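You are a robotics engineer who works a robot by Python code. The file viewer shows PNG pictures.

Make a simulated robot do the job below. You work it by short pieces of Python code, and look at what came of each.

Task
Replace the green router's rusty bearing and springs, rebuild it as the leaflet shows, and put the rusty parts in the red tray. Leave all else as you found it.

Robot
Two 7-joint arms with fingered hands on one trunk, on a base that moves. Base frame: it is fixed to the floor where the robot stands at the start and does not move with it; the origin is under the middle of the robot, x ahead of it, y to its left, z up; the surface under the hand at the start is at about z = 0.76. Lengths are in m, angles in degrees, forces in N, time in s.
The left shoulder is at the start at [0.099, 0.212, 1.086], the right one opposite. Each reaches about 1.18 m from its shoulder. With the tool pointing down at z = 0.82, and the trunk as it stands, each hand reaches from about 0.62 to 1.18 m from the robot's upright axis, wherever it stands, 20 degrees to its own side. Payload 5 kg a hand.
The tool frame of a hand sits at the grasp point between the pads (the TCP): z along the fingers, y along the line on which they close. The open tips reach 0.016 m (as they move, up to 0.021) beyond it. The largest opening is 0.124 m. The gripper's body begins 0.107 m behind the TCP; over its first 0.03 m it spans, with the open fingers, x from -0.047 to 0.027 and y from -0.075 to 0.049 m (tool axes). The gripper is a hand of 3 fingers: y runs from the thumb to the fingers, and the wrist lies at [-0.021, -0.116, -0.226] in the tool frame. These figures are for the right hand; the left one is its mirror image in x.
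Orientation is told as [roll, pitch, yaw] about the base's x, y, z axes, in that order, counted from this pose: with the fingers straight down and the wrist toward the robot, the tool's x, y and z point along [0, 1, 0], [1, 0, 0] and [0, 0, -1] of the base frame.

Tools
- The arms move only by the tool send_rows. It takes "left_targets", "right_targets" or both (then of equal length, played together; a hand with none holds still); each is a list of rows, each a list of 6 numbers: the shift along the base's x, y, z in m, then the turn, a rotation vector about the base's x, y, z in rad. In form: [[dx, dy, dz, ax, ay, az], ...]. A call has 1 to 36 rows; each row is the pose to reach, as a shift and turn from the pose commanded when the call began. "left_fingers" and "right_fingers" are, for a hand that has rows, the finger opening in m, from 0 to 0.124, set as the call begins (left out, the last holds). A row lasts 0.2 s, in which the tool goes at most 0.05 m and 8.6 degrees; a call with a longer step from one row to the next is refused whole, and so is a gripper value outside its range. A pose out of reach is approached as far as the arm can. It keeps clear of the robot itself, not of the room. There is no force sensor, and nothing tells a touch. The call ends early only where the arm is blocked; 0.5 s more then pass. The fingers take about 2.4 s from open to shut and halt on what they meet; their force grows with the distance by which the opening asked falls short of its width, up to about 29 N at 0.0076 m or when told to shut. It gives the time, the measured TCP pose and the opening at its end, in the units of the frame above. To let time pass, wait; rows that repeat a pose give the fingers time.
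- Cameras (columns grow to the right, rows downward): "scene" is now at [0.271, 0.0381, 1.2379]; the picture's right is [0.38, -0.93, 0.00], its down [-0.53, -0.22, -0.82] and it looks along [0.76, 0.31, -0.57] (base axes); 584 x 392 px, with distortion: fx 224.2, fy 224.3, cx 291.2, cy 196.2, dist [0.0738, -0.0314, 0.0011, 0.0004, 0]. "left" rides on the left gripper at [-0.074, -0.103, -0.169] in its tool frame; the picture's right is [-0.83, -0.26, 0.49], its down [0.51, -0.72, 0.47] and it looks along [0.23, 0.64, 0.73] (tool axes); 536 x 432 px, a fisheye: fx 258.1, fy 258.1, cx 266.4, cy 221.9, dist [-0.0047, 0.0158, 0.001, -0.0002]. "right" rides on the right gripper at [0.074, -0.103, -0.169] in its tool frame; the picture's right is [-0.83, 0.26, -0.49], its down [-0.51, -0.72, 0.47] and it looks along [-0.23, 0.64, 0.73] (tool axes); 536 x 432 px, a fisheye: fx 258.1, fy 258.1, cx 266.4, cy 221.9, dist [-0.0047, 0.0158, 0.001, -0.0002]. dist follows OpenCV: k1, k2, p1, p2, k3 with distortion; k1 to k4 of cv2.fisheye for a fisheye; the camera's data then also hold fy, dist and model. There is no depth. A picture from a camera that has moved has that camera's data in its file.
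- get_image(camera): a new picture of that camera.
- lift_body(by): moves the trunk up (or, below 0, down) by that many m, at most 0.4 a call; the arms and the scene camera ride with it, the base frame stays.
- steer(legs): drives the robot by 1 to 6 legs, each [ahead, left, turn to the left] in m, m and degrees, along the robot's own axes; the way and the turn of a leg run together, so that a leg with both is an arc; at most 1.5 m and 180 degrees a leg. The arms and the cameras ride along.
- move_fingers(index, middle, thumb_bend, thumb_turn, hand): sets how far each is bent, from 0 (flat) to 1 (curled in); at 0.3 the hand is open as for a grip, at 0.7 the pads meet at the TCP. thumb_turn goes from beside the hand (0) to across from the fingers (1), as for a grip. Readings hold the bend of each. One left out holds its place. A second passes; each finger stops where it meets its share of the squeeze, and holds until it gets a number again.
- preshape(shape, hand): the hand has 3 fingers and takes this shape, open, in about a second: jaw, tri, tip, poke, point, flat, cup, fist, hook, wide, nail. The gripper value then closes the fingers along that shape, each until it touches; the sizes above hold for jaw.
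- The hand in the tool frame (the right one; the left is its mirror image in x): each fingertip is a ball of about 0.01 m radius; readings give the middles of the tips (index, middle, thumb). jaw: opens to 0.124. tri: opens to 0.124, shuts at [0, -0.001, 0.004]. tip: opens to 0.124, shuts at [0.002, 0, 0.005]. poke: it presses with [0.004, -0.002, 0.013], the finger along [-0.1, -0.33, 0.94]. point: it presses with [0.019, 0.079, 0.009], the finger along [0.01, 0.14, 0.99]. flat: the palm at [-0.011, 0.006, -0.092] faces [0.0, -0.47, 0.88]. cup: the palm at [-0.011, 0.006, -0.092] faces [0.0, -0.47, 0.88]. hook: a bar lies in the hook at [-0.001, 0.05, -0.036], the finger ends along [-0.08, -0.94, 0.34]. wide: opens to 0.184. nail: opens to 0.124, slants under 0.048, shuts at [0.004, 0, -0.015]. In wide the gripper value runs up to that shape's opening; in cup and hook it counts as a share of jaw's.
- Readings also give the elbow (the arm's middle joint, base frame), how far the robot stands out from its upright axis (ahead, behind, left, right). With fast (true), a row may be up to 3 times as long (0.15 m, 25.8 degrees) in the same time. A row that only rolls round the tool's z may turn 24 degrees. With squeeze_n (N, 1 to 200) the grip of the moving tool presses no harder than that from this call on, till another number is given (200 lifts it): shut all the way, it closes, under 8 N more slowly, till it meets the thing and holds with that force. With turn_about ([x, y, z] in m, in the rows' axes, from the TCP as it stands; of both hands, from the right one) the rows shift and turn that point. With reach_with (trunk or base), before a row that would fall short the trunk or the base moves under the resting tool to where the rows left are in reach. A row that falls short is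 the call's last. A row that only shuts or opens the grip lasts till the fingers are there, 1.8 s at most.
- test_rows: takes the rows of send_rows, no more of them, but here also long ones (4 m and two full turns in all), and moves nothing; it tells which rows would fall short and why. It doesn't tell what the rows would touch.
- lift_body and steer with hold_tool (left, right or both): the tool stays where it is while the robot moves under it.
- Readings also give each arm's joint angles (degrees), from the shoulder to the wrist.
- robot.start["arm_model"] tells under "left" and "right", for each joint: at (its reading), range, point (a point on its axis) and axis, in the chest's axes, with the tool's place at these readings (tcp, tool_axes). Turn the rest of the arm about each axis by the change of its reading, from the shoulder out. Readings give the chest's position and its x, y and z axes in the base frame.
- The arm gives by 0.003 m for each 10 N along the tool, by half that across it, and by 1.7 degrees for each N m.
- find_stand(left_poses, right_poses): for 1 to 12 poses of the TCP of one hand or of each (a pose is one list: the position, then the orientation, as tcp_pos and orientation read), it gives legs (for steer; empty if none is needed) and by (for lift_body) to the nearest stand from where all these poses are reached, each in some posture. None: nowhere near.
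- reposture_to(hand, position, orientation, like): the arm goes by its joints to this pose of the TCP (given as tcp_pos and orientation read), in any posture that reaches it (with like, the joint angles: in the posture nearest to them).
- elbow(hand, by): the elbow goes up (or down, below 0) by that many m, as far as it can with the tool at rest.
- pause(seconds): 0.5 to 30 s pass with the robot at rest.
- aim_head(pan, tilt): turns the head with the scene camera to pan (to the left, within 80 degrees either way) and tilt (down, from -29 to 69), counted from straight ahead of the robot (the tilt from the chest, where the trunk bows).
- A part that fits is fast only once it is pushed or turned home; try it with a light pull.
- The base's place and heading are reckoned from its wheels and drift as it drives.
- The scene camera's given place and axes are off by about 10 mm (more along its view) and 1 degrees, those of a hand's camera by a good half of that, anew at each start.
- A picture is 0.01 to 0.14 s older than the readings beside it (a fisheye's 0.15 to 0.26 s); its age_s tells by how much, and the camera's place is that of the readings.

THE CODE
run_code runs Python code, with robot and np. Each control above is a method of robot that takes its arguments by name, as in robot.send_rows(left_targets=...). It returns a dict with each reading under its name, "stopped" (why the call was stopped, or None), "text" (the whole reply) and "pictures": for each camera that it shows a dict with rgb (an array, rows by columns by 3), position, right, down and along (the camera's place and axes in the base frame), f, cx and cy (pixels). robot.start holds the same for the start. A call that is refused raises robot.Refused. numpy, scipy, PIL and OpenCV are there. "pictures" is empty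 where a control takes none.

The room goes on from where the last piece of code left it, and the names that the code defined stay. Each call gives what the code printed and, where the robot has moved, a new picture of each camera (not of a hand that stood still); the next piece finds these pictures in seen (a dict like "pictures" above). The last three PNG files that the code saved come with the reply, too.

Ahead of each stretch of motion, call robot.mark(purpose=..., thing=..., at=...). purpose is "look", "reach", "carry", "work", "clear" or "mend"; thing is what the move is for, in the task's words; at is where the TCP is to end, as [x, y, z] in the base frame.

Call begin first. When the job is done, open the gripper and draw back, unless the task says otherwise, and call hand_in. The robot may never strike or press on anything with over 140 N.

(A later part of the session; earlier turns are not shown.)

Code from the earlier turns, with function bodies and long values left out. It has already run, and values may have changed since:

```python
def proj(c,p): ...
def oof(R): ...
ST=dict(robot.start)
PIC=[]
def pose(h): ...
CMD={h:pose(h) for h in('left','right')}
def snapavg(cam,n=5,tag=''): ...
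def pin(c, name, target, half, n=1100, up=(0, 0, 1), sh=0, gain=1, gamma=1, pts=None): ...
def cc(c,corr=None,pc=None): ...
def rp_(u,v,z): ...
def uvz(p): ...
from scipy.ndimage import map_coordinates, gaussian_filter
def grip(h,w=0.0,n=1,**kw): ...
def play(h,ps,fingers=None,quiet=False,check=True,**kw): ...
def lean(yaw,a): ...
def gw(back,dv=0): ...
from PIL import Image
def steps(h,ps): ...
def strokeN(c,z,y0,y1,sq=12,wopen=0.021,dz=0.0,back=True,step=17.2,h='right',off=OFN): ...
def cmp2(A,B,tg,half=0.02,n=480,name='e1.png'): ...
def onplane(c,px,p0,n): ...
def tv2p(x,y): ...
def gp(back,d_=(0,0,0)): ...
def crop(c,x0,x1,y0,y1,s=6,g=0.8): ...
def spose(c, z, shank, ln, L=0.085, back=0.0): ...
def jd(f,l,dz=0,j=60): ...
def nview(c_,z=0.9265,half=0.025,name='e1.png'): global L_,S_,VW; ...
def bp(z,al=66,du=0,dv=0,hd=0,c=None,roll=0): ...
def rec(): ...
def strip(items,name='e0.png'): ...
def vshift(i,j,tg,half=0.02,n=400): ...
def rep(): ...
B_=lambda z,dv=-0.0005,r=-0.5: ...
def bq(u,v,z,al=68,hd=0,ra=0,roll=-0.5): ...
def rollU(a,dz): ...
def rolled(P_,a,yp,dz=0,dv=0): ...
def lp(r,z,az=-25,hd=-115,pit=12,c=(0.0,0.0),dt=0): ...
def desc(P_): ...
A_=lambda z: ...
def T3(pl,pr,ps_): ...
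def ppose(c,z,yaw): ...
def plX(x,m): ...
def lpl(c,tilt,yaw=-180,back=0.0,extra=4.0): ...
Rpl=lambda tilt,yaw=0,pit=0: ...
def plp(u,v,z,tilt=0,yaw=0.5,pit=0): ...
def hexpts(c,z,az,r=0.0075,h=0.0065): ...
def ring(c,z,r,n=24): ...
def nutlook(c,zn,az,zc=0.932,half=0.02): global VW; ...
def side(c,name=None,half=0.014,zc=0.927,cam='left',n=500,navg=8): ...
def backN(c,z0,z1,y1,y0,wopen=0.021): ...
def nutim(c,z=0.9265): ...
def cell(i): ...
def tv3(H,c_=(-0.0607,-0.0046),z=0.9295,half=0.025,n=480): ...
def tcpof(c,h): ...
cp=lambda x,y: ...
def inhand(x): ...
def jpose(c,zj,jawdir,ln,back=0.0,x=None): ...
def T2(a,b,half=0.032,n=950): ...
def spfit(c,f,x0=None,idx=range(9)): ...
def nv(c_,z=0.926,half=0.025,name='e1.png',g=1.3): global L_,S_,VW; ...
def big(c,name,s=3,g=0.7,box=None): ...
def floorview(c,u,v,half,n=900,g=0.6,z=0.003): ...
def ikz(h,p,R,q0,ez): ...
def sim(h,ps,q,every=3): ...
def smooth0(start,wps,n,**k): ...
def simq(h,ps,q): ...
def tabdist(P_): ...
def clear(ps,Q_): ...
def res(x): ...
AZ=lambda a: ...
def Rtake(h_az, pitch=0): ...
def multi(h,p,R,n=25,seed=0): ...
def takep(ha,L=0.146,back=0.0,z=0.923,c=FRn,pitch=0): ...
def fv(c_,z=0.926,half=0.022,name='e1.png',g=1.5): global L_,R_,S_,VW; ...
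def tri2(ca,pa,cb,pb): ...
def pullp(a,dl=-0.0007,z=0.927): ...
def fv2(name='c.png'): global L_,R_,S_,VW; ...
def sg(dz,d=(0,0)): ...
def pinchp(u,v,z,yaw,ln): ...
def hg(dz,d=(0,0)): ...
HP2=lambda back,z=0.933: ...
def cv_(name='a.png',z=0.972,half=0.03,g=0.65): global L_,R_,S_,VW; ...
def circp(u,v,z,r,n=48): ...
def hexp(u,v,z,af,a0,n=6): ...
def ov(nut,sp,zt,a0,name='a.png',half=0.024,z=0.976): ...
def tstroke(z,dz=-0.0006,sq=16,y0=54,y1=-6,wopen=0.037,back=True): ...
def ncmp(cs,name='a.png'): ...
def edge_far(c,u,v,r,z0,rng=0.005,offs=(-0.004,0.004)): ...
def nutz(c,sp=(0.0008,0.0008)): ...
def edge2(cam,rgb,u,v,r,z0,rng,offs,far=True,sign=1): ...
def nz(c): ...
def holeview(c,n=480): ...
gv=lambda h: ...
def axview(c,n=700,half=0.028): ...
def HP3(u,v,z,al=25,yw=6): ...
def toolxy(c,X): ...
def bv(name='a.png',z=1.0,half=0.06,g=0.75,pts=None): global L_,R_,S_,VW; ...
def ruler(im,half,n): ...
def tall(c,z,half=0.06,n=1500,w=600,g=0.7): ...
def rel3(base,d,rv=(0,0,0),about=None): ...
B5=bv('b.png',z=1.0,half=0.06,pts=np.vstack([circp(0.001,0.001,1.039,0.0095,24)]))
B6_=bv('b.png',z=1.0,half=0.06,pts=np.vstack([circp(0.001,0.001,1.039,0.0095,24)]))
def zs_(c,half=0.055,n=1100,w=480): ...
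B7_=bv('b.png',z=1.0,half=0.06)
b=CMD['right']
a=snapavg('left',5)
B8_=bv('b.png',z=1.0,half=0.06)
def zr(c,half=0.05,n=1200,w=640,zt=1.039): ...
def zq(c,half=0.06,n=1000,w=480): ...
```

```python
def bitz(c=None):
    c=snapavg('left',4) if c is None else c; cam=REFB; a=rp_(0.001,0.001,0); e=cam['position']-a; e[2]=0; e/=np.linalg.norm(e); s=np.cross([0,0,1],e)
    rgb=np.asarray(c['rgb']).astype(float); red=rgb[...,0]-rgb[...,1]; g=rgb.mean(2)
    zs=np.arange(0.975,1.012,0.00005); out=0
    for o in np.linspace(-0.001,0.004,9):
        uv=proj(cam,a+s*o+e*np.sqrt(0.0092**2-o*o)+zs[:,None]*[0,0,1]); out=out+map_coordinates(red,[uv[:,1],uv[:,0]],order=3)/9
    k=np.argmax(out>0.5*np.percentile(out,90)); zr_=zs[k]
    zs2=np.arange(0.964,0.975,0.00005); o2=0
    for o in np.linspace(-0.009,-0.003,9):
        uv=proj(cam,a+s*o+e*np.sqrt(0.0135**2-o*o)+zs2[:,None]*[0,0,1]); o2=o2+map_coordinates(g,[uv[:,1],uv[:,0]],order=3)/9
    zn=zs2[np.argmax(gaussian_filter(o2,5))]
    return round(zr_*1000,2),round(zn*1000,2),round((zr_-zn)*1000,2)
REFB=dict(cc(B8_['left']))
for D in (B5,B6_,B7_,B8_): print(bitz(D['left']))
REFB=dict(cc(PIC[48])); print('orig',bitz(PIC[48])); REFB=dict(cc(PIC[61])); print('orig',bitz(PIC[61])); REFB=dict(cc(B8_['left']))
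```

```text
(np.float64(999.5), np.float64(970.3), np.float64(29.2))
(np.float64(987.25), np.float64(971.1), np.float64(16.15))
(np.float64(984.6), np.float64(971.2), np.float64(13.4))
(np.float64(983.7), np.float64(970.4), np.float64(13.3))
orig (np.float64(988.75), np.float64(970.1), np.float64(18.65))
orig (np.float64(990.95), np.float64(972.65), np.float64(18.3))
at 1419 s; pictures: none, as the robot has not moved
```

```python
robot.mark(purpose='mend',thing='bit',at=[float(x) for x in CMD['right'][0]+[0,0,0.005]])
grip('right',0,squeeze_n=28); print(bitz())
b=CMD['right']; LOG=[]
for dz in (2,4,6):
    play('right',[rel3(b,(0,0,dz))],quiet=True); c=snapavg('left',4); LOG.append(c); print(dz,[float(x) for x in bitz(c)],'tcp',pose('right')[0][2],'give',round((pose('right')[0]-CMD['right'][0])[2]*1000,1))
Image.fromarray(np.hstack([zs_(c) for c in LOG])).save('a.png')
```

```text
right [0.5563, 0.1409, 1.0143] [-0.1, -0.7, 10.6] w 0.012 q [126.7, 18.5, -96.6, 125.8, 57.1, -87.4, 99.5] elb [0.5354, -0.329, 1.2965] t 1420.9  
[[0.0091, 0.0119, 0.005], [-0.0166, 0.0127, 0.0039], [-0.0001, -0.0175, 0.0033]] give [ 0.8 -1.8  0.3]
(np.float64(983.55), np.float64(970.6), np.float64(12.95))
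2 [984.25, 970.85, 13.4] tcp 1.0146 give -1.4
4 [984.65, 970.85, 13.8] tcp 1.016 give -2.0
6 [985.85, 971.9, 13.95] tcp 1.0173 give -2.7
at 1423 s; pictures: scene, right, a.png
```

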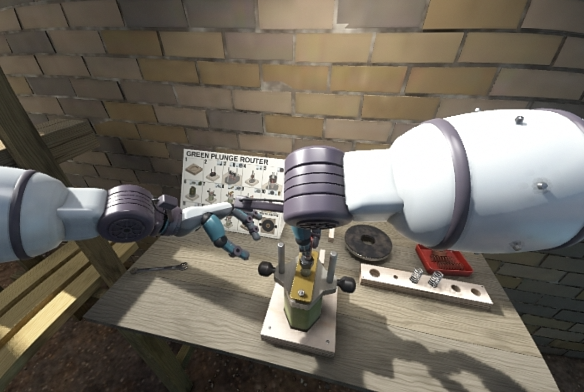

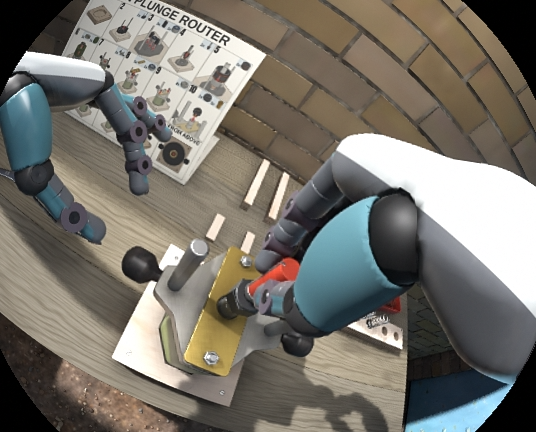

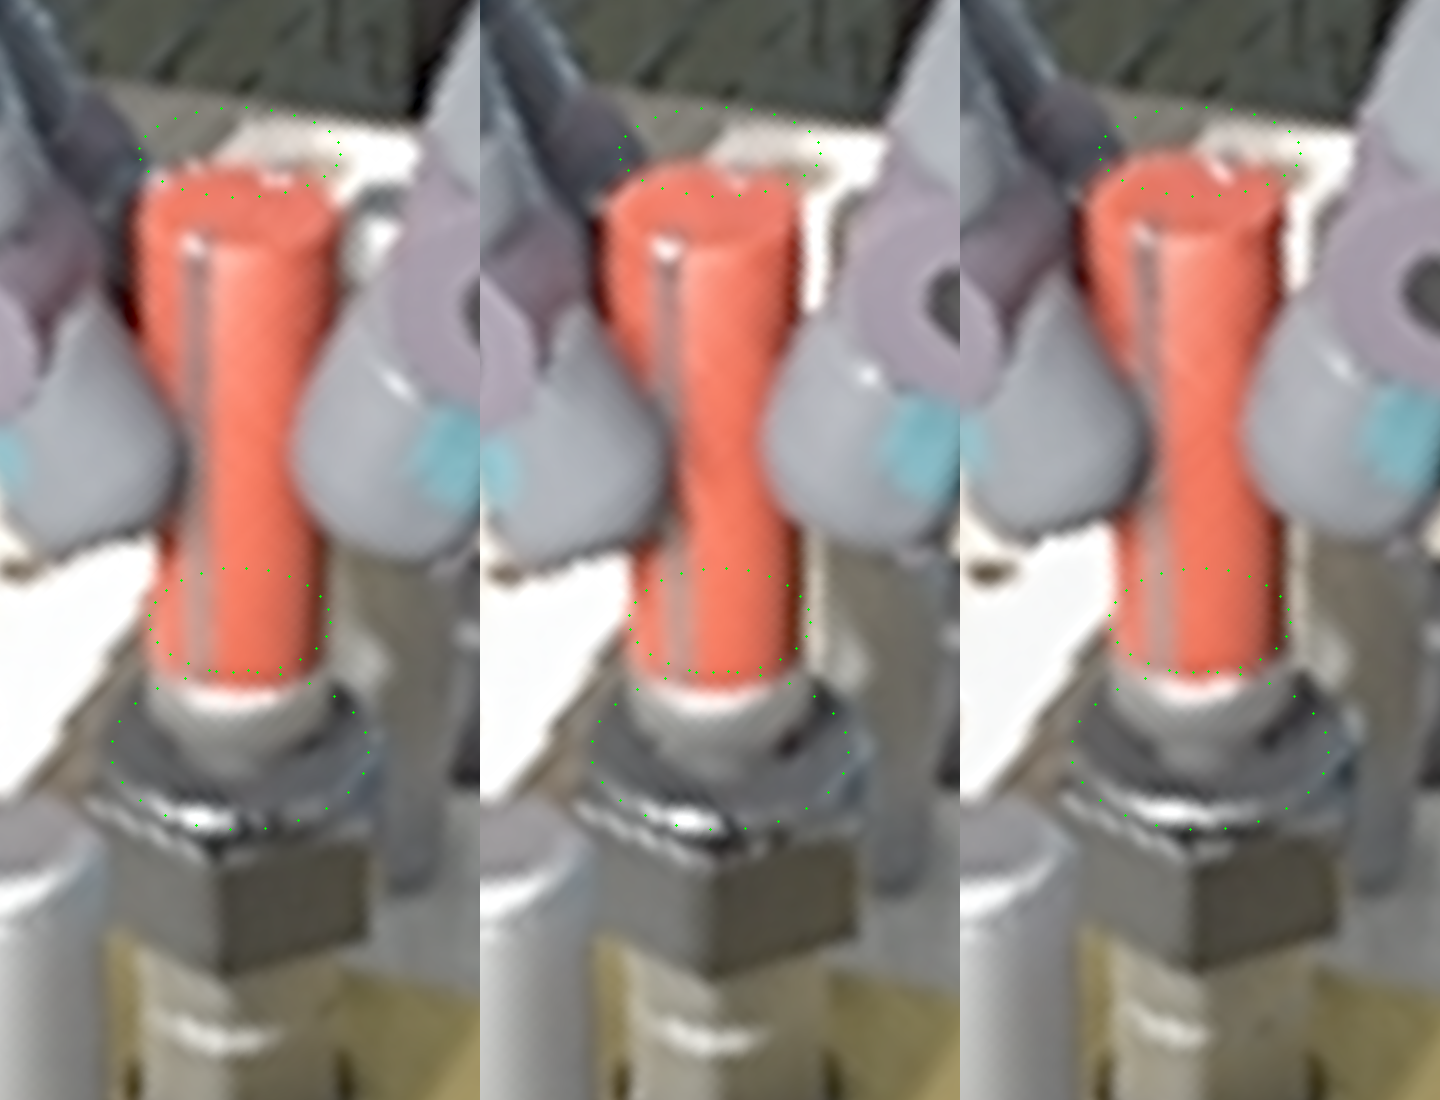

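```python
print([(i,PIC[i]['cam'],PIC[i]['st']['clock'],uvz(PIC[i]['position']).round(2).tolist()) for i in range(0,44)])
```

```text
[(0, 'scene', 0.0, [-0.3, -0.05, 1.24]), (1, 'right', 0.0, [-0.0, -0.16, 1.2]), (2, 'left', 0.0, [-0.03, 0.3, 1.19]), (3, 'left', 1.7, [0.03, 0.31, 1.01]), (4, 'scene', 1.7, [-0.3, -0.05, 1.24]), (5, 'left', 1.7, [0.03, 0.31, 1.01]), (6, 'scene', 1.7, [-0.3, -0.05, 1.24]), (7, 'right', 1.7, [-0.0, -0.16, 1.2]), (8, 'left', 5.5, [-0.01, 0.34, 1.02]), (9, 'right', 5.5, [-0.11, 0.08, 1.24]), (10, 'scene', 5.5, [-0.3, -0.05, 1.24]), (11, 'left', 6.8, [-0.01, 0.34, 1.02]), (12, 'left', 9.5, [-0.01, 0.34, 1.02]), (13, 'left', 10.8, [-0.01, 0.34, 1.02]), (14, 'left', 12.1, [-0.01, 0.34, 1.02]), (15, 'left', 14.0, [-0.01, 0.34, 1.02]), (16, 'left', 14.9, [-0.01, 0.34, 1.02]), (17, 'left', 17.3, [-0.01, 0.34, 1.02]), (18, 'left', 19.1, [-0.01, 0.34, 1.02]), (19, 'left', 21.3, [-0.01, 0.34, 1.02]), (20, 'left', 23.6, [-0.01, 0.34, 1.02]), (21, 'right', 23.6, [-0.09, 0.07, 1.26]), (22, 'scene', 23.6, [-0.3, -0.05, 1.24]), (23, 'left', 29.2, [0.08, 0.14, 1.22]), (24, 'right', 29.2, [0.08, -0.14, 1.23]), (25, 'scene', 29.2, [-0.3, -0.05, 1.24]), (26, 'scene', 30.9, [-0.3, -0.05, 1.24]), (27, 'left', 30.9, [0.08, 0.12, 1.22]), (28, 'right', 30.9, [0.08, -0.12, 1.21]), (29, 'scene', 30.9, [-0.3, -0.05, 1.24]), (30, 'left', 32.4, [0.08, 0.12, 1.22]), (31, 'right', 32.4, [0.08, -0.11, 1.22]), (32, 'scene', 32.4, [-0.3, -0.05, 1.24]), (33, 'left', 33.3, [0.08, 0.11, 1.24]), (34, 'right', 33.3, [0.08, -0.11, 1.24]), (35, 'scene', 33.3, [-0.3, -0.05, 1.24]), (36, 'left', 37.3, [0.21, 0.05, 1.25]), (37, 'right', 37.3, [0.26, -0.18, 1.25]), (38, 'scene', 37.3, [-0.3, -0.05, 1.24]), (39, 'left', 42.5, [0.31, -0.05, 1.03]), (40, 'right', 42.5, [0.39, -0.26, 1.03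]), (41, 'scene', 42.5, [-0.3, -0.05, 1.24]), (42, 'left', 44.6, [0.31, -0.05, 1.0]), (43, 'right', 44.6, [0.39, -0.26, 1.0])]
at 1423 s; pictures: none, as the robot has not moved
```

```python
def zq2(c,half=0.06,n=1000,w=480):
    c=cc(c); pts=np.vstack([circp(0.0015,0.0007,1.039,0.0095,24),circp(0.0015,0.0007,0.970,0.0135,24)])
    return pin(c,None,rp_(0.001,0.001,0.99),half,n,sh=0.7,gamma=0.7,pts=pts)[:,n//2-w//2:n//2+w//2]
Image.fromarray(np.hstack([zq2(PIC[i]) for i in (4,5,8,50)])).save('a.png')
Image.fromarray(np.hstack([zq2(PIC[i]) for i in (20,25,35,38)])).save('b.png')
```

```text
at 1423 s; pictures: a.png, b.png
```

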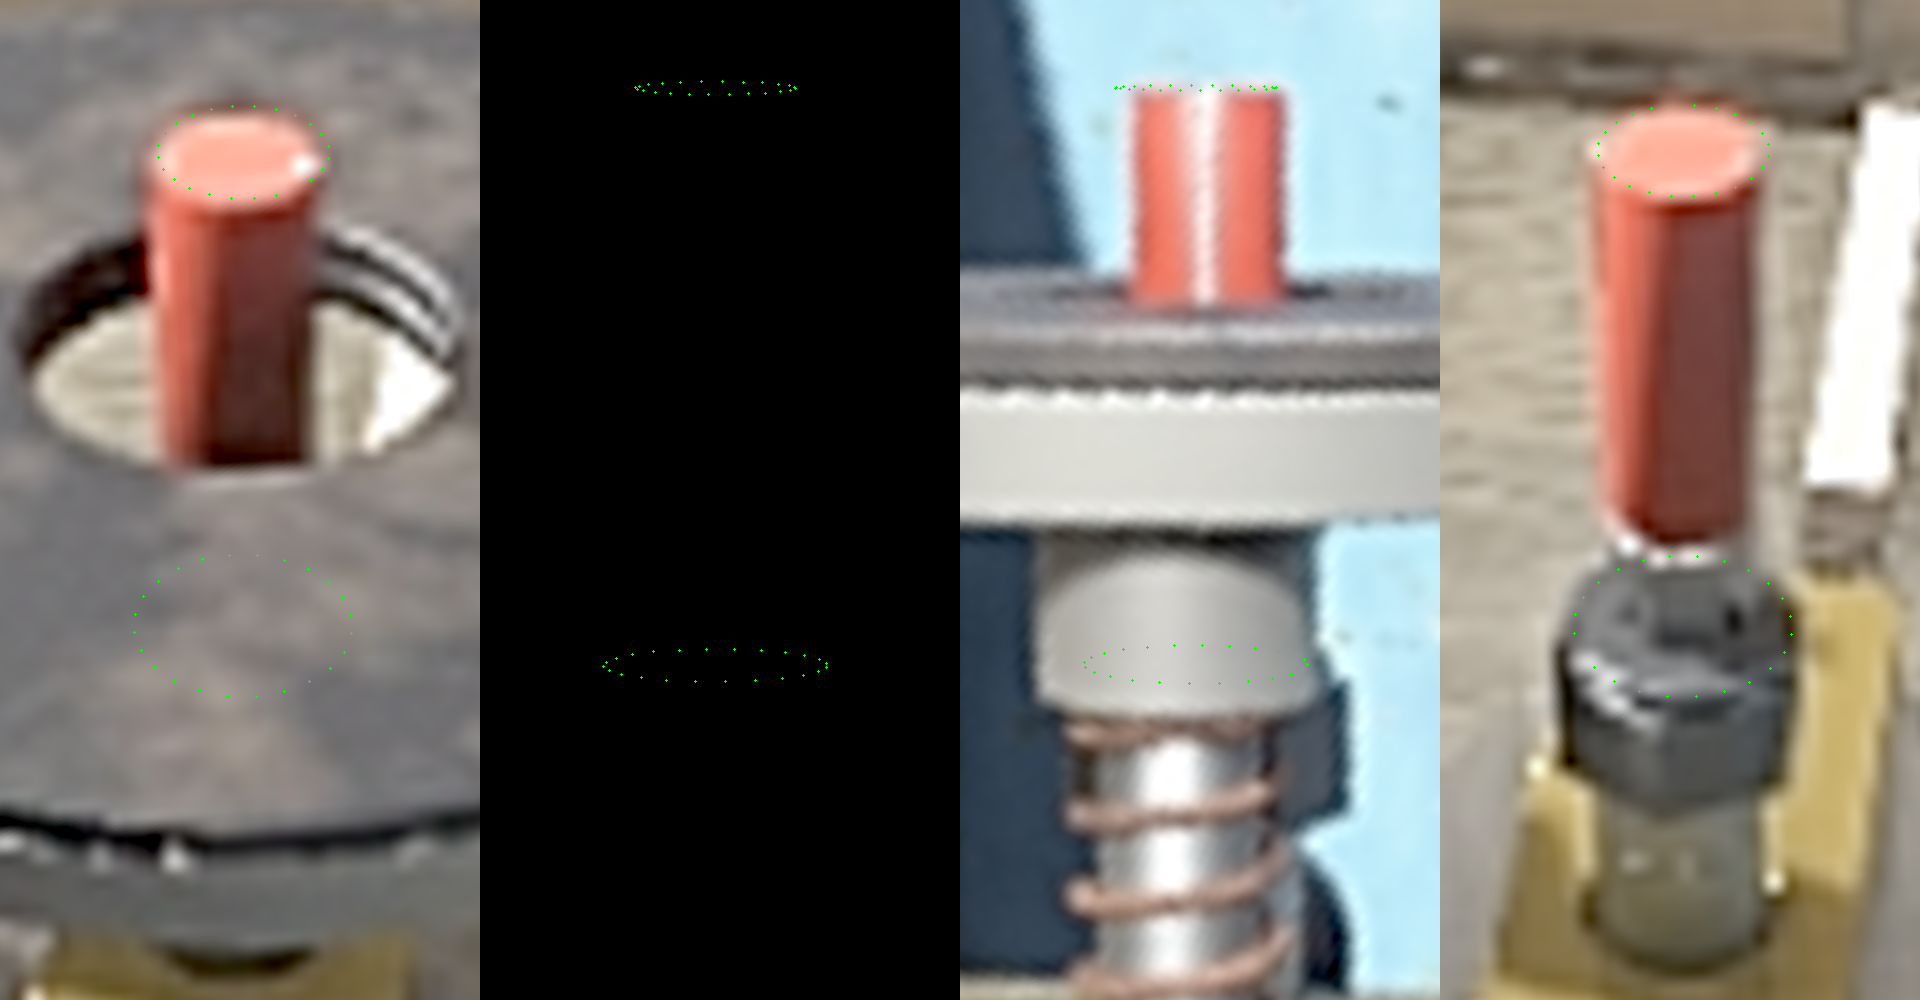

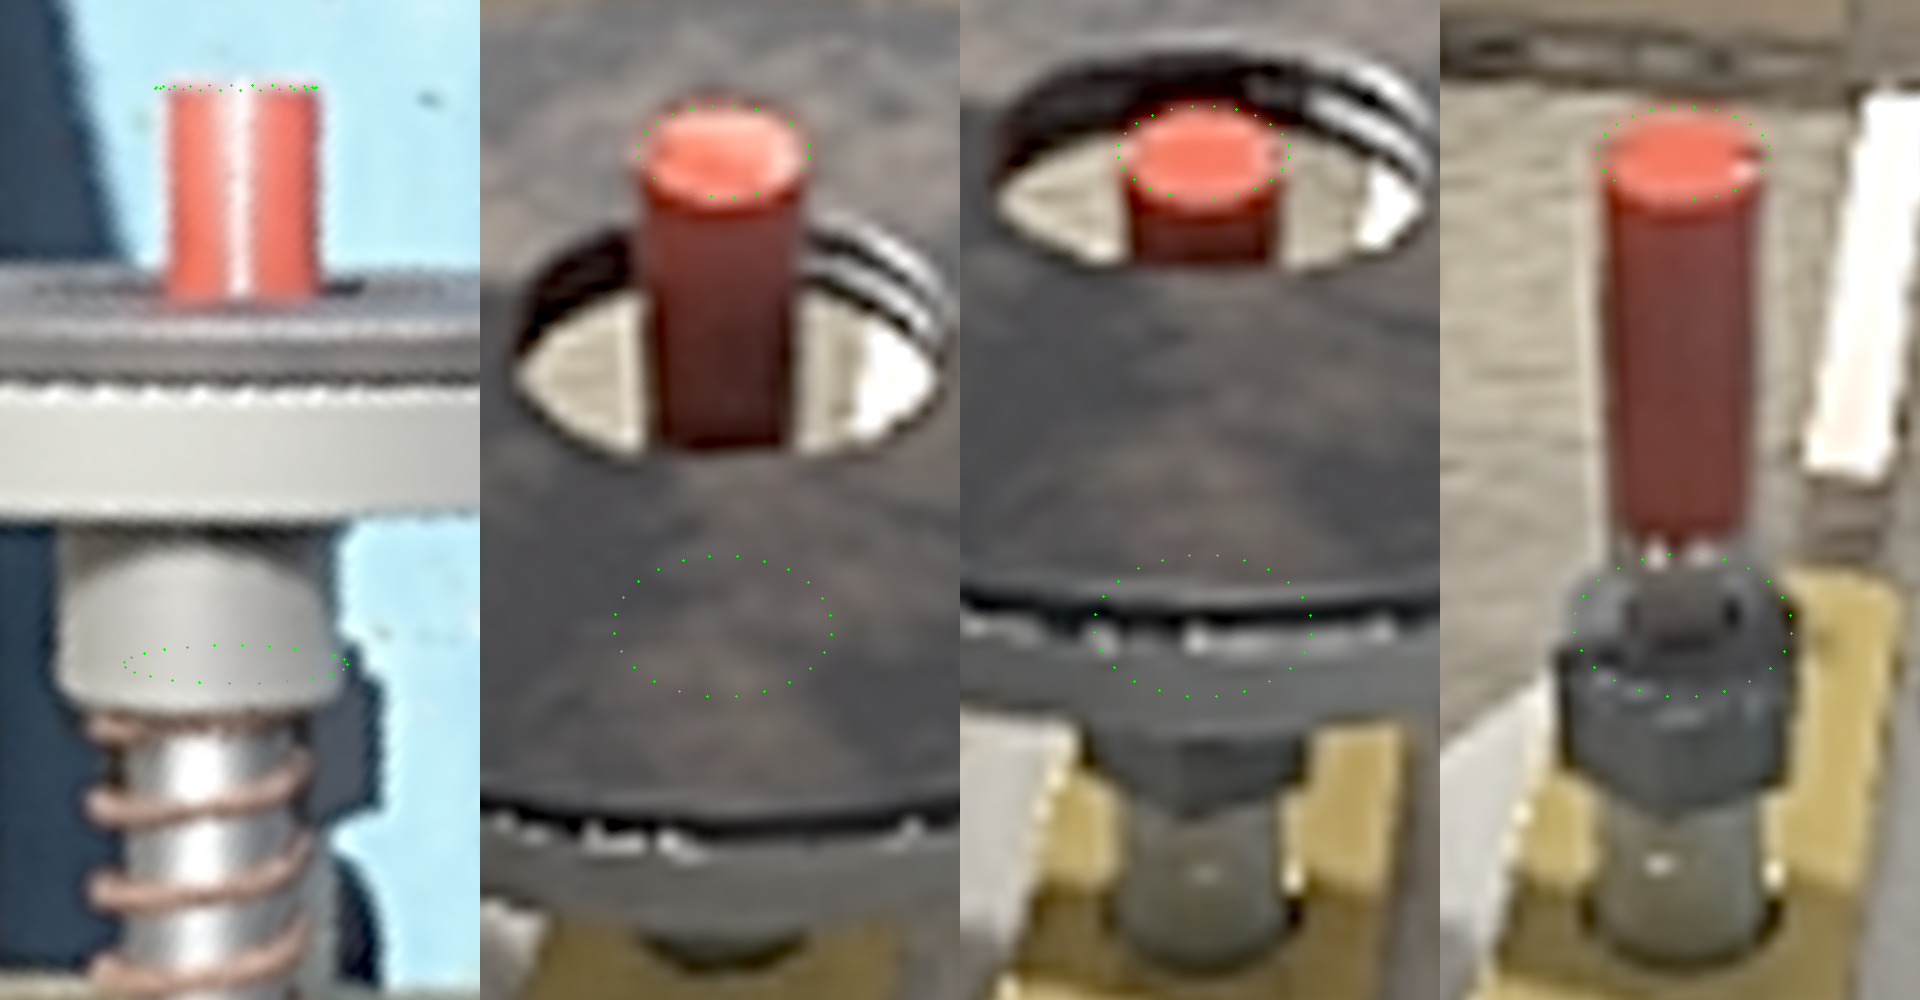

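```python
for dz in (8,10,12,14):
    play('right',[rel3(b,(0,0,dz))],quiet=True); c=snapavg('left',4); LOG.append(c); m=bitz(c); print(dz,[float(x) for x in m],'tcp',pose('right')[0][2],'give',round((pose('right')[0]-CMD['right'][0])[2]*1000,1),ST['right_fingertips'])
    if m[2]>17.2: break
Image.fromarray(np.hstack([zs_(c) for c in LOG[3:]])).save('a.png')
```

```text
8 [987.35, 971.9, 15.45] tcp 1.0186 give -3.4 [[0.0079, 0.0123, 0.0049], [-0.0159, 0.0114, 0.0046], [-0.0008, -0.0137, 0.003]]
10 [989.25, 972.15, 17.1] tcp 1.0213 give -2.7 [[0.0079, 0.0123, 0.0049], [-0.0165, 0.0114, 0.0038], [-0.0008, -0.0137, 0.003]]
12 [995.35, 973.25, 22.1] tcp 1.0248 give -1.2 [[0.0079, 0.0123, 0.0049], [-0.0165, 0.0114, 0.0038], [-0.0008, -0.0137, 0.003]]
at 1425 s; pictures: scene, right, a.png
```

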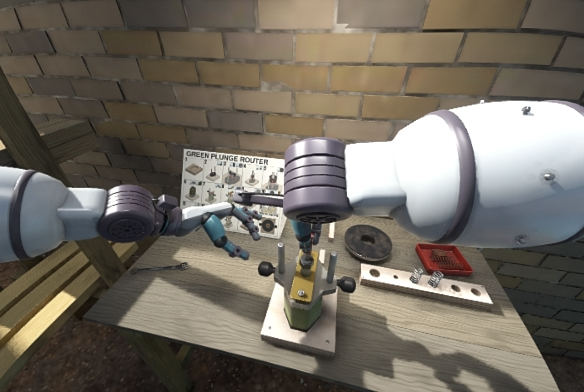

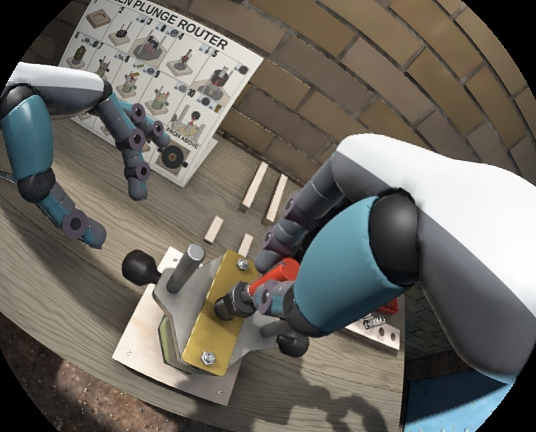

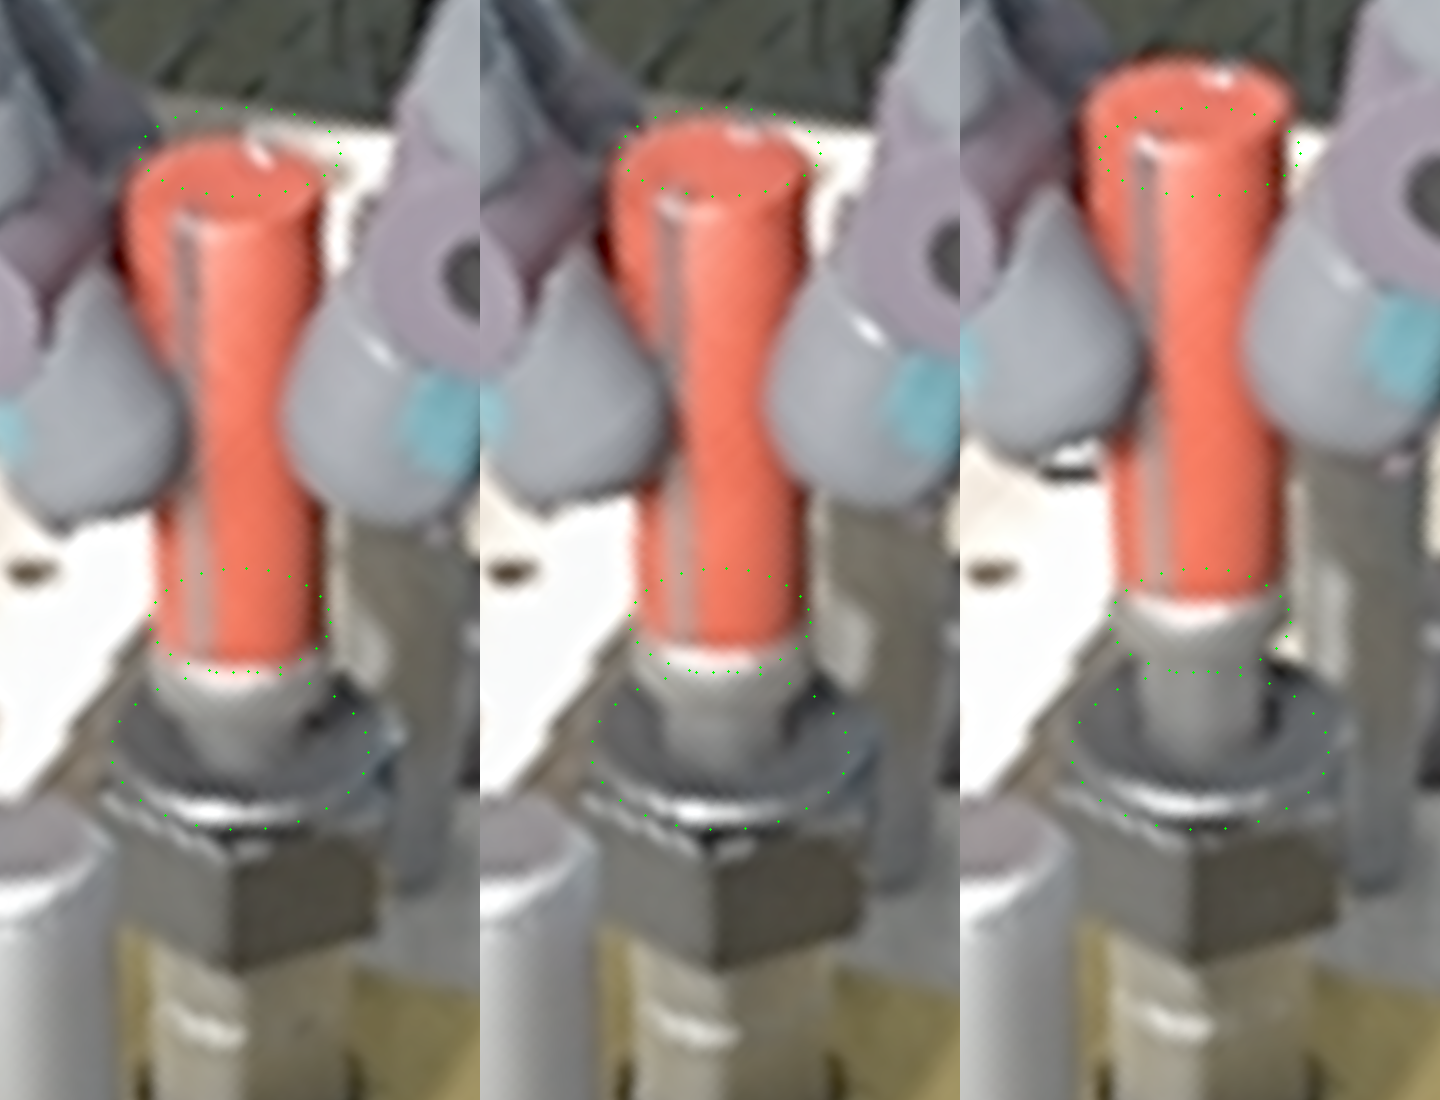

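```python
idx=[i for i in range(200,335) if 'bearing' in cell(i) and 'mark' in cell(i)]
L=[(c['id'],c['cam'],c['st']['clock'],uvz(np.array(c['st']['left_tcp_pos'])).round(3).tolist(),c['st']['left_gripper_width']) for c in PIC if abs(uvz(np.array(c['st']['left_tcp_pos']))[1])<0.004 and abs(uvz(np.array(c['st']['left_tcp_pos']))[0])<0.004 and uvz(np.array(c['st']['left_tcp_pos']))[2]<0.93 and c['st']['left_shape']=='tri']
for x in L: print(x)
```

```text
(390, 'left', 720.1, [-0.0, 0.0, 0.924], 0.0427)
(391, 'scene', 720.1, [-0.0, 0.0, 0.924], 0.0427)
(394, 'left', 725.4, [0.002, 0.001, 0.923], 0.0316)
(395, 'scene', 725.4, [0.002, 0.001, 0.923], 0.0316)
(400, 'left', 733.4, [-0.0, -0.0, 0.923], 0.043)
(401, 'scene', 733.4, [-0.0, -0.0, 0.923], 0.043)
(402, 'left', 734.5, [0.001, -0.001, 0.924], 0.0334)
(594, 'left', 866.7, [-0.002, 0.001, 0.924], 0.0337)
(595, 'right', 866.7, [-0.002, 0.001, 0.924], 0.0337)
(596, 'scene', 866.7, [-0.002, 0.001, 0.924], 0.0337)
(597, 'left', 868.1, [-0.002, 0.001, 0.925], 0.0481)
(598, 'right', 868.1, [-0.002, 0.001, 0.925], 0.0481)
(599, 'scene', 868.1, [-0.002, 0.001, 0.925], 0.0481)
(600, 'left', 871.7, [-0.002, -0.0, 0.93], 0.025)
(601, 'right', 871.7, [-0.002, -0.0, 0.93], 0.025)
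(602, 'scene', 871.7, [-0.002, -0.0, 0.93], 0.025)
at 1425 s; pictures: none, as the robot has not moved
```

```python
def bq_(c,n=480):
    return pin(cc(c),None,rp_(0,0.001,0.913),0.03,n,sh=0.7,gamma=0.7,pts=np.vstack([circp(0,0.001,0.9175,0.0205,36),circp(0,0.001,0.906,0.0205,36)]))
ids=[595,598,601]+[c['id'] for c in PIC if c['cam']=='right' and 872<c['st']['clock']<880][:1]
old=[c for c in PIC if 690<c['st']['clock']<721]
print([(c['id'],c['cam'],c['st']['clock'],uvz(c['position']).round(2).tolist()) for c in old])
print(ids,[uvz(PIC[i]['position']).round(2).tolist() for i in ids])
Image.fromarray(np.hstack([bq_(PIC[i]) for i in ids])).save('a.png')
```

```text
[(371, 'left', 691.9, [0.06, 0.28, 1.01]), (372, 'right', 691.9, [-0.03, -0.12, 1.11]), (373, 'scene', 691.9, [-0.32, -0.05, 1.3]), (374, 'right', 698.4, [-0.09, -0.42, 1.0]), (375, 'scene', 698.4, [-0.32, -0.05, 1.3]), (376, 'left', 698.4, [0.06, 0.28, 1.01]), (377, 'scene', 698.4, [-0.32, -0.05, 1.3]), (378, 'left', 704.0, [0.06, 0.28, 1.01]), (379, 'right', 704.0, [0.11, -0.07, 1.11]), (380, 'scene', 704.0, [-0.32, -0.05, 1.3]), (381, 'left', 707.0, [0.06, 0.28, 1.01]), (382, 'right', 707.0, [0.11, -0.07, 1.08]), (383, 'left', 708.6, [0.06, 0.28, 1.01]), (384, 'right', 708.6, [0.11, -0.07, 1.11]), (385, 'left', 713.3, [0.06, 0.28, 1.01]), (386, 'right', 713.3, [-0.11, -0.4, 1.1]), (387, 'scene', 713.3, [-0.31, -0.05, 1.3]), (388, 'left', 718.6, [0.05, 0.12, 1.11]), (389, 'scene', 718.6, [-0.32, -0.04, 1.31]), (390, 'left', 720.1, [0.05, 0.12, 1.09]), (391, 'scene', 720.1, [-0.32, -0.04, 1.31])]
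[595, 598, 601, 603] [[0.13, -0.22, 1.06], [0.13, -0.22, 1.06], [0.13, -0.22, 1.06], [0.13, -0.22, 1.06]]
at 1425 s; pictures: a.png
```

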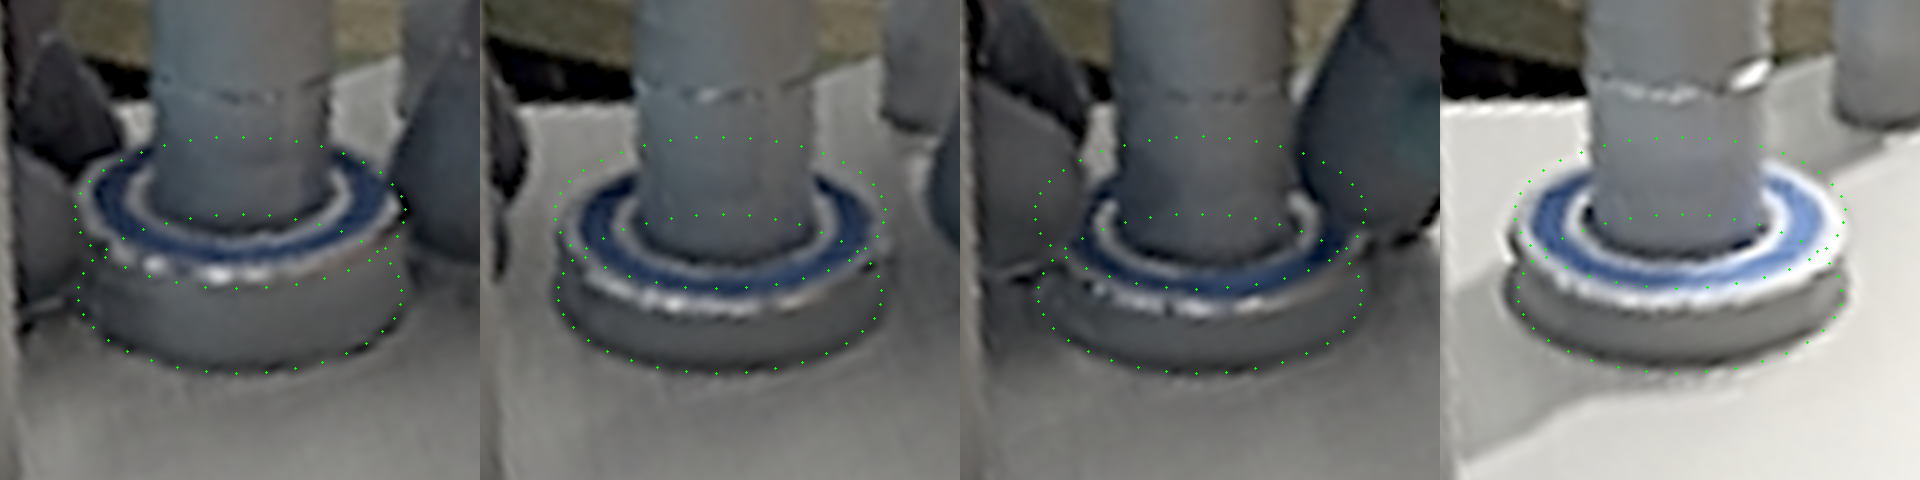

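```python
robot.mark(purpose='work',thing='bit',at=[float(x) for x in b[0]+[0,0,0.005]])
for dz in (9.5,7.5,6,4.8,3.8,2.8):
    play('right',[rel3(b,(-0.3,1.2,dz))],quiet=True); c=snapavg('left',4); LOG.append(c); m=bitz(c); print(dz,[float(x) for x in m],'tcp',pose('right')[0][2],'give',((pose('right')[0]-CMD['right'][0])*1000).round(1))
    if m[2]<18.4: break
Image.fromarray(np.hstack([zs_(c) for c in LOG[-4:]])).save('a.png')
```

```text
9.5 [996.55, 970.65, 25.9] tcp 1.0283 give [1.6 1.  4.8]
7.5 [995.9, 970.65, 25.25] tcp 1.0273 give [2.3 1.4 5.8]
6 [994.7, 970.15, 24.55] tcp 1.0257 give [2.2 0.6 5.7]
4.8 [994.35, 969.9, 24.45] tcp 1.0256 give [2.4 0.5 6.8]
3.8 [994.3, 969.8, 24.5] tcp 1.0249 give [2.9 0.3 7.1]
2.8 [993.7, 969.9, 23.8] tcp 1.0248 give [3.  0.4 8. ]
at 1428 s; pictures: scene, a.png
```

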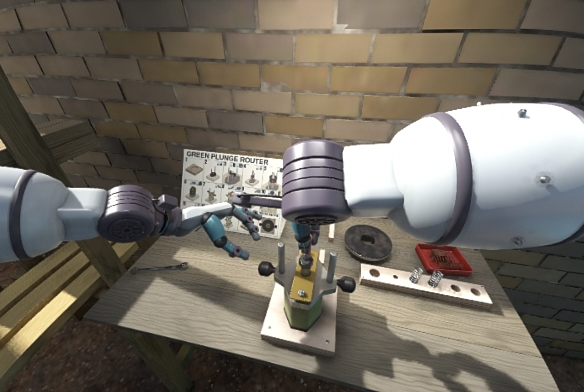

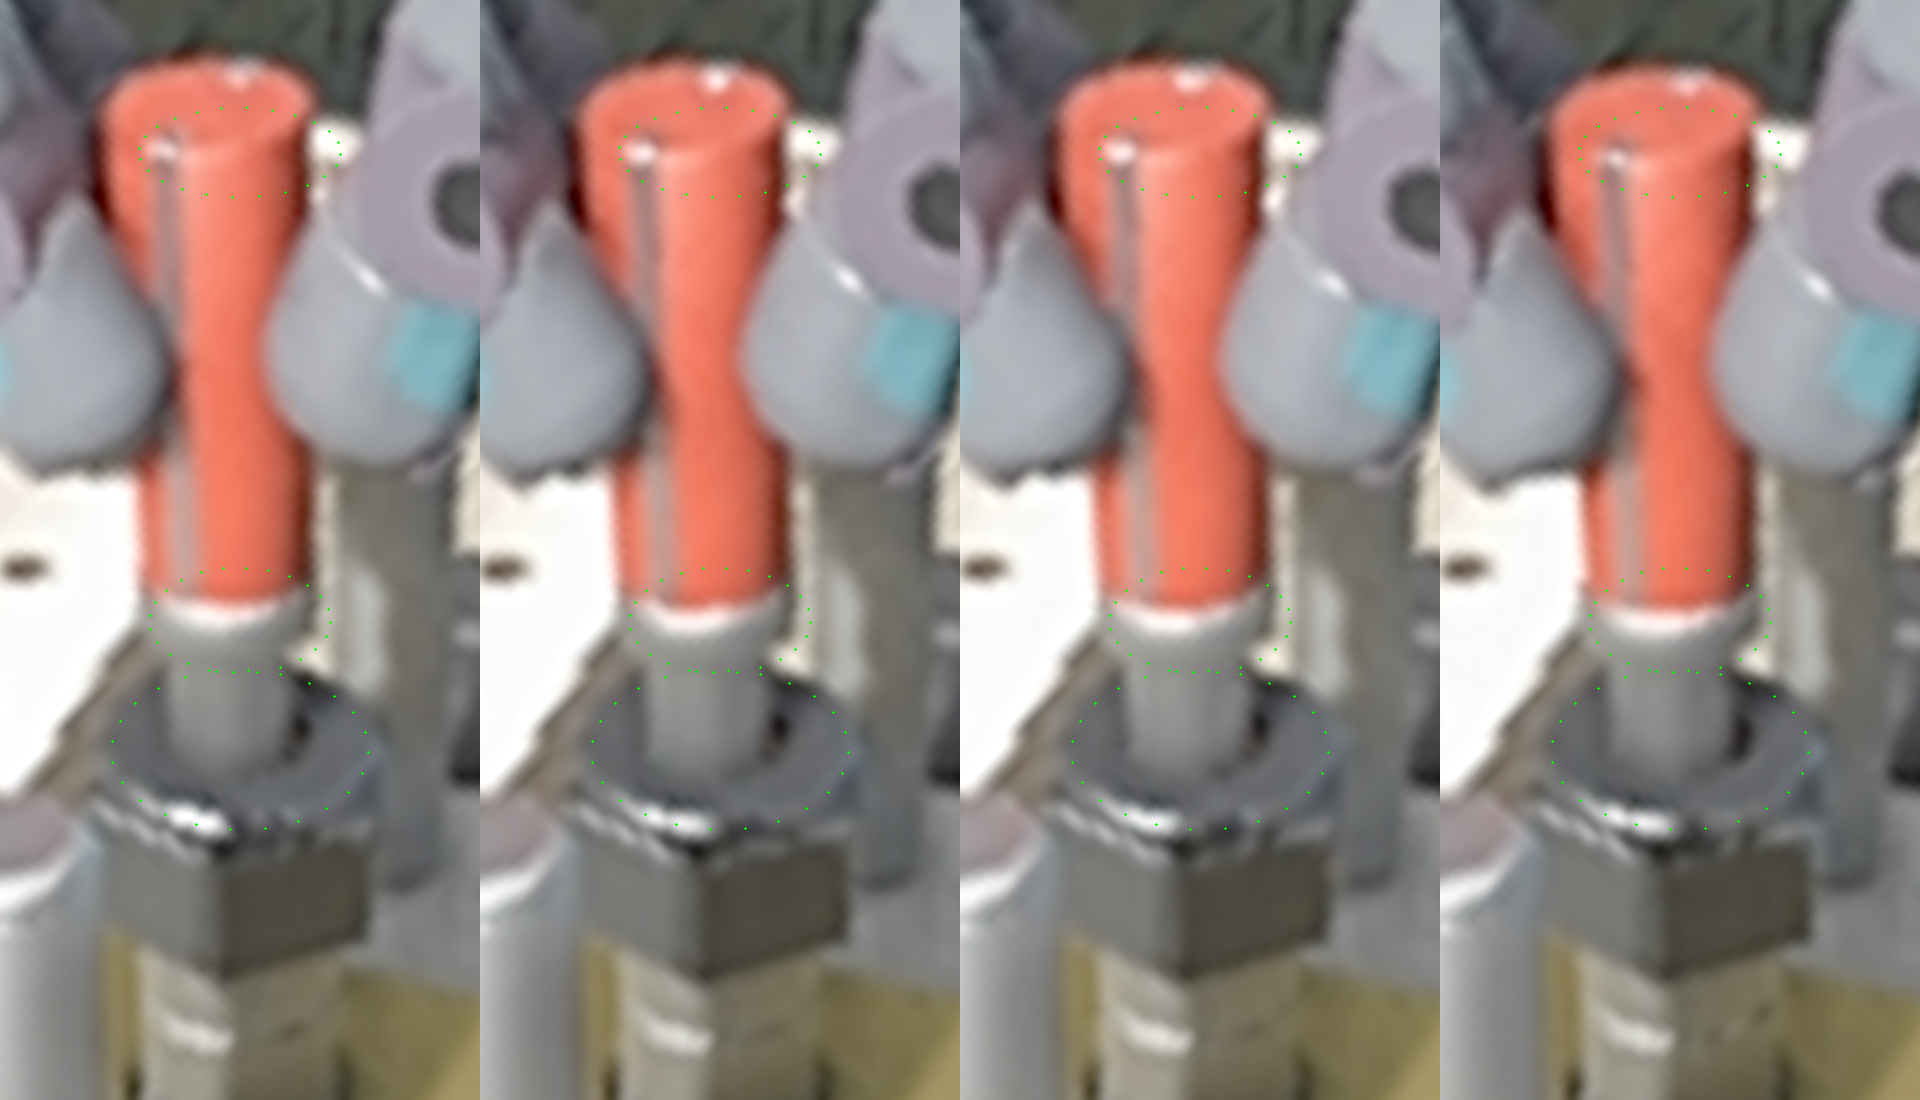

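```python
import inspect
N=0
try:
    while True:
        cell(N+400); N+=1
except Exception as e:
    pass
```

```text
at 1428 s; pictures: none, as the robot has not moved
```

```python
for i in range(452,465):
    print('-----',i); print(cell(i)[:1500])
print(b[0],uvz(b[0]),oof(b[1]))
print(ST['right_tcp_pos'],ST['right_orientation'],ST['right_fingertips'],ST['right_gripper_width'])
bv('a.png',1.0,0.06,pts=np.vstack([circp(0.001,0.001,1.039,0.0092,24),circp(0.001,0.001,0.970,0.0135,24)]));
```

```text
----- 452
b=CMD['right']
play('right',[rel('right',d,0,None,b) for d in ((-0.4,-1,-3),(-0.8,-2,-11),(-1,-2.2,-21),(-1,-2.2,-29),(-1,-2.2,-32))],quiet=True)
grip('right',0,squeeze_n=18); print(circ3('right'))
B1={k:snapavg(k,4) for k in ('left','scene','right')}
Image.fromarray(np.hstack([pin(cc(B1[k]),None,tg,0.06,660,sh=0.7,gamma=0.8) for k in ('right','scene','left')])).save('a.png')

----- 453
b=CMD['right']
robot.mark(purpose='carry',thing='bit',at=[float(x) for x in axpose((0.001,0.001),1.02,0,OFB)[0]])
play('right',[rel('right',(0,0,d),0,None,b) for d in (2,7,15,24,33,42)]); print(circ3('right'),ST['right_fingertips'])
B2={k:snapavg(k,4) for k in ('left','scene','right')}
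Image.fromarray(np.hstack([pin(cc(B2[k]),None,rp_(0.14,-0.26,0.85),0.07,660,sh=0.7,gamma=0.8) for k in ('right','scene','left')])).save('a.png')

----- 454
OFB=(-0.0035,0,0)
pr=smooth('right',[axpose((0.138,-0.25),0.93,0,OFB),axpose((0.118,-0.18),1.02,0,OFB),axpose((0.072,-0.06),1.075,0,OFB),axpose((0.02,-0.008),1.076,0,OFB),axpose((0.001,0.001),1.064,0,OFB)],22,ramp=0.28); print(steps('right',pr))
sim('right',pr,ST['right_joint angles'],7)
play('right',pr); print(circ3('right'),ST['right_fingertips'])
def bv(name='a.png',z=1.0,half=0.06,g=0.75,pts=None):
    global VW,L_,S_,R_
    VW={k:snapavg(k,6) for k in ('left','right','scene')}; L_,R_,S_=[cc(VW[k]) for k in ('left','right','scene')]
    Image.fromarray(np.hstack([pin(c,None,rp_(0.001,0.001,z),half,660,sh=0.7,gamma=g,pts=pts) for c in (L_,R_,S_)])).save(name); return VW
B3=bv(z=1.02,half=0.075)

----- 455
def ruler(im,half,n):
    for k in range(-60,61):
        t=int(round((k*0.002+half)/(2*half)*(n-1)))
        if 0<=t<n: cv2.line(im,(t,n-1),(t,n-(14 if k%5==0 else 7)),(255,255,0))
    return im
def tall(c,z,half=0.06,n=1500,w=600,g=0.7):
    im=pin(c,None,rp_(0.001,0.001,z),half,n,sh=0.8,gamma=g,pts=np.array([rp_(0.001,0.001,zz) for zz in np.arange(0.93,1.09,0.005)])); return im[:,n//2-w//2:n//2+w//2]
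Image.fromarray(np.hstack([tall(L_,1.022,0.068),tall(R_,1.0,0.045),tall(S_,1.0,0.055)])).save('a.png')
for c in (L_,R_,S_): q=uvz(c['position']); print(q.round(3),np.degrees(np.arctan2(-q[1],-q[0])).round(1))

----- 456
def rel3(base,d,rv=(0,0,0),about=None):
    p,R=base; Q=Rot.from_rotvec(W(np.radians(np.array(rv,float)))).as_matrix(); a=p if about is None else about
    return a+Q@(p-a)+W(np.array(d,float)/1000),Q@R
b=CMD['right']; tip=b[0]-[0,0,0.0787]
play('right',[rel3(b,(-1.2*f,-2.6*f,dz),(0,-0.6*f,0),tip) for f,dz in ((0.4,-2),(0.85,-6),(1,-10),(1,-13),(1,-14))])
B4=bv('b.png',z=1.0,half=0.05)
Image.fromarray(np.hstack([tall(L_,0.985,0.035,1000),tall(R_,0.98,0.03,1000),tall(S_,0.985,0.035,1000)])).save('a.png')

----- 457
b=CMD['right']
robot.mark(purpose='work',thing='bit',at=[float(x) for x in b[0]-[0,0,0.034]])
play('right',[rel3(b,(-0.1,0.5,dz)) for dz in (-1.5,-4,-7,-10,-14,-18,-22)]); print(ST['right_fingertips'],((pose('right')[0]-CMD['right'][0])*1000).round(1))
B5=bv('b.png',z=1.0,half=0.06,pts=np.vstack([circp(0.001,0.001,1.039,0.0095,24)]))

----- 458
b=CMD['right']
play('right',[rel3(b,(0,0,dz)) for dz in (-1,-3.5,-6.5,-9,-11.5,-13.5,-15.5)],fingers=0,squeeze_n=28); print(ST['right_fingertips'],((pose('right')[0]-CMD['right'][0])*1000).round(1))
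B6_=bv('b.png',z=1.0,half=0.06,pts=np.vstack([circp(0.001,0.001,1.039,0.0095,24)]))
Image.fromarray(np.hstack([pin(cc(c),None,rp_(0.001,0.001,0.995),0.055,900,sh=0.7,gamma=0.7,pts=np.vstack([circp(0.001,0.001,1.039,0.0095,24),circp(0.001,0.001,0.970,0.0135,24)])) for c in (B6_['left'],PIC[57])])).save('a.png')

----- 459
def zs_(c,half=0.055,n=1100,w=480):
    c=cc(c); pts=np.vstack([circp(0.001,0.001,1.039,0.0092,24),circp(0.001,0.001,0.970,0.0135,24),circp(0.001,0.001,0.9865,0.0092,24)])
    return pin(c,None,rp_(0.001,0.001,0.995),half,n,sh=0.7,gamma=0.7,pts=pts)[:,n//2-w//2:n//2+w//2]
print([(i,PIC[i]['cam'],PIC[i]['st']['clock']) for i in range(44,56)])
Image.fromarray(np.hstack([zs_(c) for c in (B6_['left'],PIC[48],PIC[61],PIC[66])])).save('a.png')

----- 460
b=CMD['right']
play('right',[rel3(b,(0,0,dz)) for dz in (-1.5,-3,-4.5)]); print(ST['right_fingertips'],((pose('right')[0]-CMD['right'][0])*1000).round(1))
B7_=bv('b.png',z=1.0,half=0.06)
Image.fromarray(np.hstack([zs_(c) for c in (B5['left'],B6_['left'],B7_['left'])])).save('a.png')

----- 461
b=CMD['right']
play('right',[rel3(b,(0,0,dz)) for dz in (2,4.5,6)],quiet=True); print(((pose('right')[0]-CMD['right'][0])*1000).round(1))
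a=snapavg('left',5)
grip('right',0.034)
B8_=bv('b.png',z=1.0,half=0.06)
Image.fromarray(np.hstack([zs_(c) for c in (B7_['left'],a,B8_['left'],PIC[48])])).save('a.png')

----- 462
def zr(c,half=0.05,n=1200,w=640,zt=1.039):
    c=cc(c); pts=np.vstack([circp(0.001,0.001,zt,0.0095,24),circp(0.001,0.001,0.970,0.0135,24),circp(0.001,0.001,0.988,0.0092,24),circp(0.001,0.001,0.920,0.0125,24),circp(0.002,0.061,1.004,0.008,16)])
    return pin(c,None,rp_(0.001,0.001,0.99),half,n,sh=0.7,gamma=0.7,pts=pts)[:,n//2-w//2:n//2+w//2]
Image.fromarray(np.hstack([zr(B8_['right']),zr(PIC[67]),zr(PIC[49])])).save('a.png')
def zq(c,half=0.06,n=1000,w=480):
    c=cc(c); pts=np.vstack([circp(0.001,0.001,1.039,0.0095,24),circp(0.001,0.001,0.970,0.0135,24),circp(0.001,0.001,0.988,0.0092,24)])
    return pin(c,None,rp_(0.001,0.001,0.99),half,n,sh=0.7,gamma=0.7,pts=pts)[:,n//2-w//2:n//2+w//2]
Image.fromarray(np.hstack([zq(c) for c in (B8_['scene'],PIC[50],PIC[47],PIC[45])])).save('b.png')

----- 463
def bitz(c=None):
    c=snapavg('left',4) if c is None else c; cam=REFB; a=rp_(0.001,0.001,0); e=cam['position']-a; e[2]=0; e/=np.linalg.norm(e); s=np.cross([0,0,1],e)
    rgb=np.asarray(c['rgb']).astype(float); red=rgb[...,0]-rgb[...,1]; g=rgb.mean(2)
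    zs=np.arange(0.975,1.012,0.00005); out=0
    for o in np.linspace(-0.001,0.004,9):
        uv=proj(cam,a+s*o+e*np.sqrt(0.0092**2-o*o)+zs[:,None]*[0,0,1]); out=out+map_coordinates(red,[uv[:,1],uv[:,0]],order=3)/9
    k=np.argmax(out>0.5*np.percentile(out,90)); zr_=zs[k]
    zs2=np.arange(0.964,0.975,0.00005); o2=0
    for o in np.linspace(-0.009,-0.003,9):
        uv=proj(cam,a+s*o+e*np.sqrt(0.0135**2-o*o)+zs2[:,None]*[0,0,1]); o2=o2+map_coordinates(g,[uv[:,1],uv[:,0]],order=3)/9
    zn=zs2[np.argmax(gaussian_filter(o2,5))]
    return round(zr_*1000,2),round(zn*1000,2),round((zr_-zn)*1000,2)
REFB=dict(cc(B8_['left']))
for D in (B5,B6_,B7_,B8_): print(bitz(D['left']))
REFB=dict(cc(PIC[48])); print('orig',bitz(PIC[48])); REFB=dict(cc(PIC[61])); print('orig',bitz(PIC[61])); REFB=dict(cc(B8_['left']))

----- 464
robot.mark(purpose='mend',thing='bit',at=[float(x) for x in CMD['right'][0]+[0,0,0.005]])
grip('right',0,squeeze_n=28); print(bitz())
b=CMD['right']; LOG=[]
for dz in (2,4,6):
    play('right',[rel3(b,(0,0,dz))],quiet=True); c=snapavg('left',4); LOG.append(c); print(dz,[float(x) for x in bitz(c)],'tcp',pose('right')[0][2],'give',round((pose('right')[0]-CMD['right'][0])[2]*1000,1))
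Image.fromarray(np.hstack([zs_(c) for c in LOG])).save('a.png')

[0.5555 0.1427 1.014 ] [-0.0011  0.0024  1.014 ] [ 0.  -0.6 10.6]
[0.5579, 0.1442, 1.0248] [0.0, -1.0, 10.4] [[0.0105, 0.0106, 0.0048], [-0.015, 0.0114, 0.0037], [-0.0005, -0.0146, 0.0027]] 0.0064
at 1428 s; pictures: a.png
```

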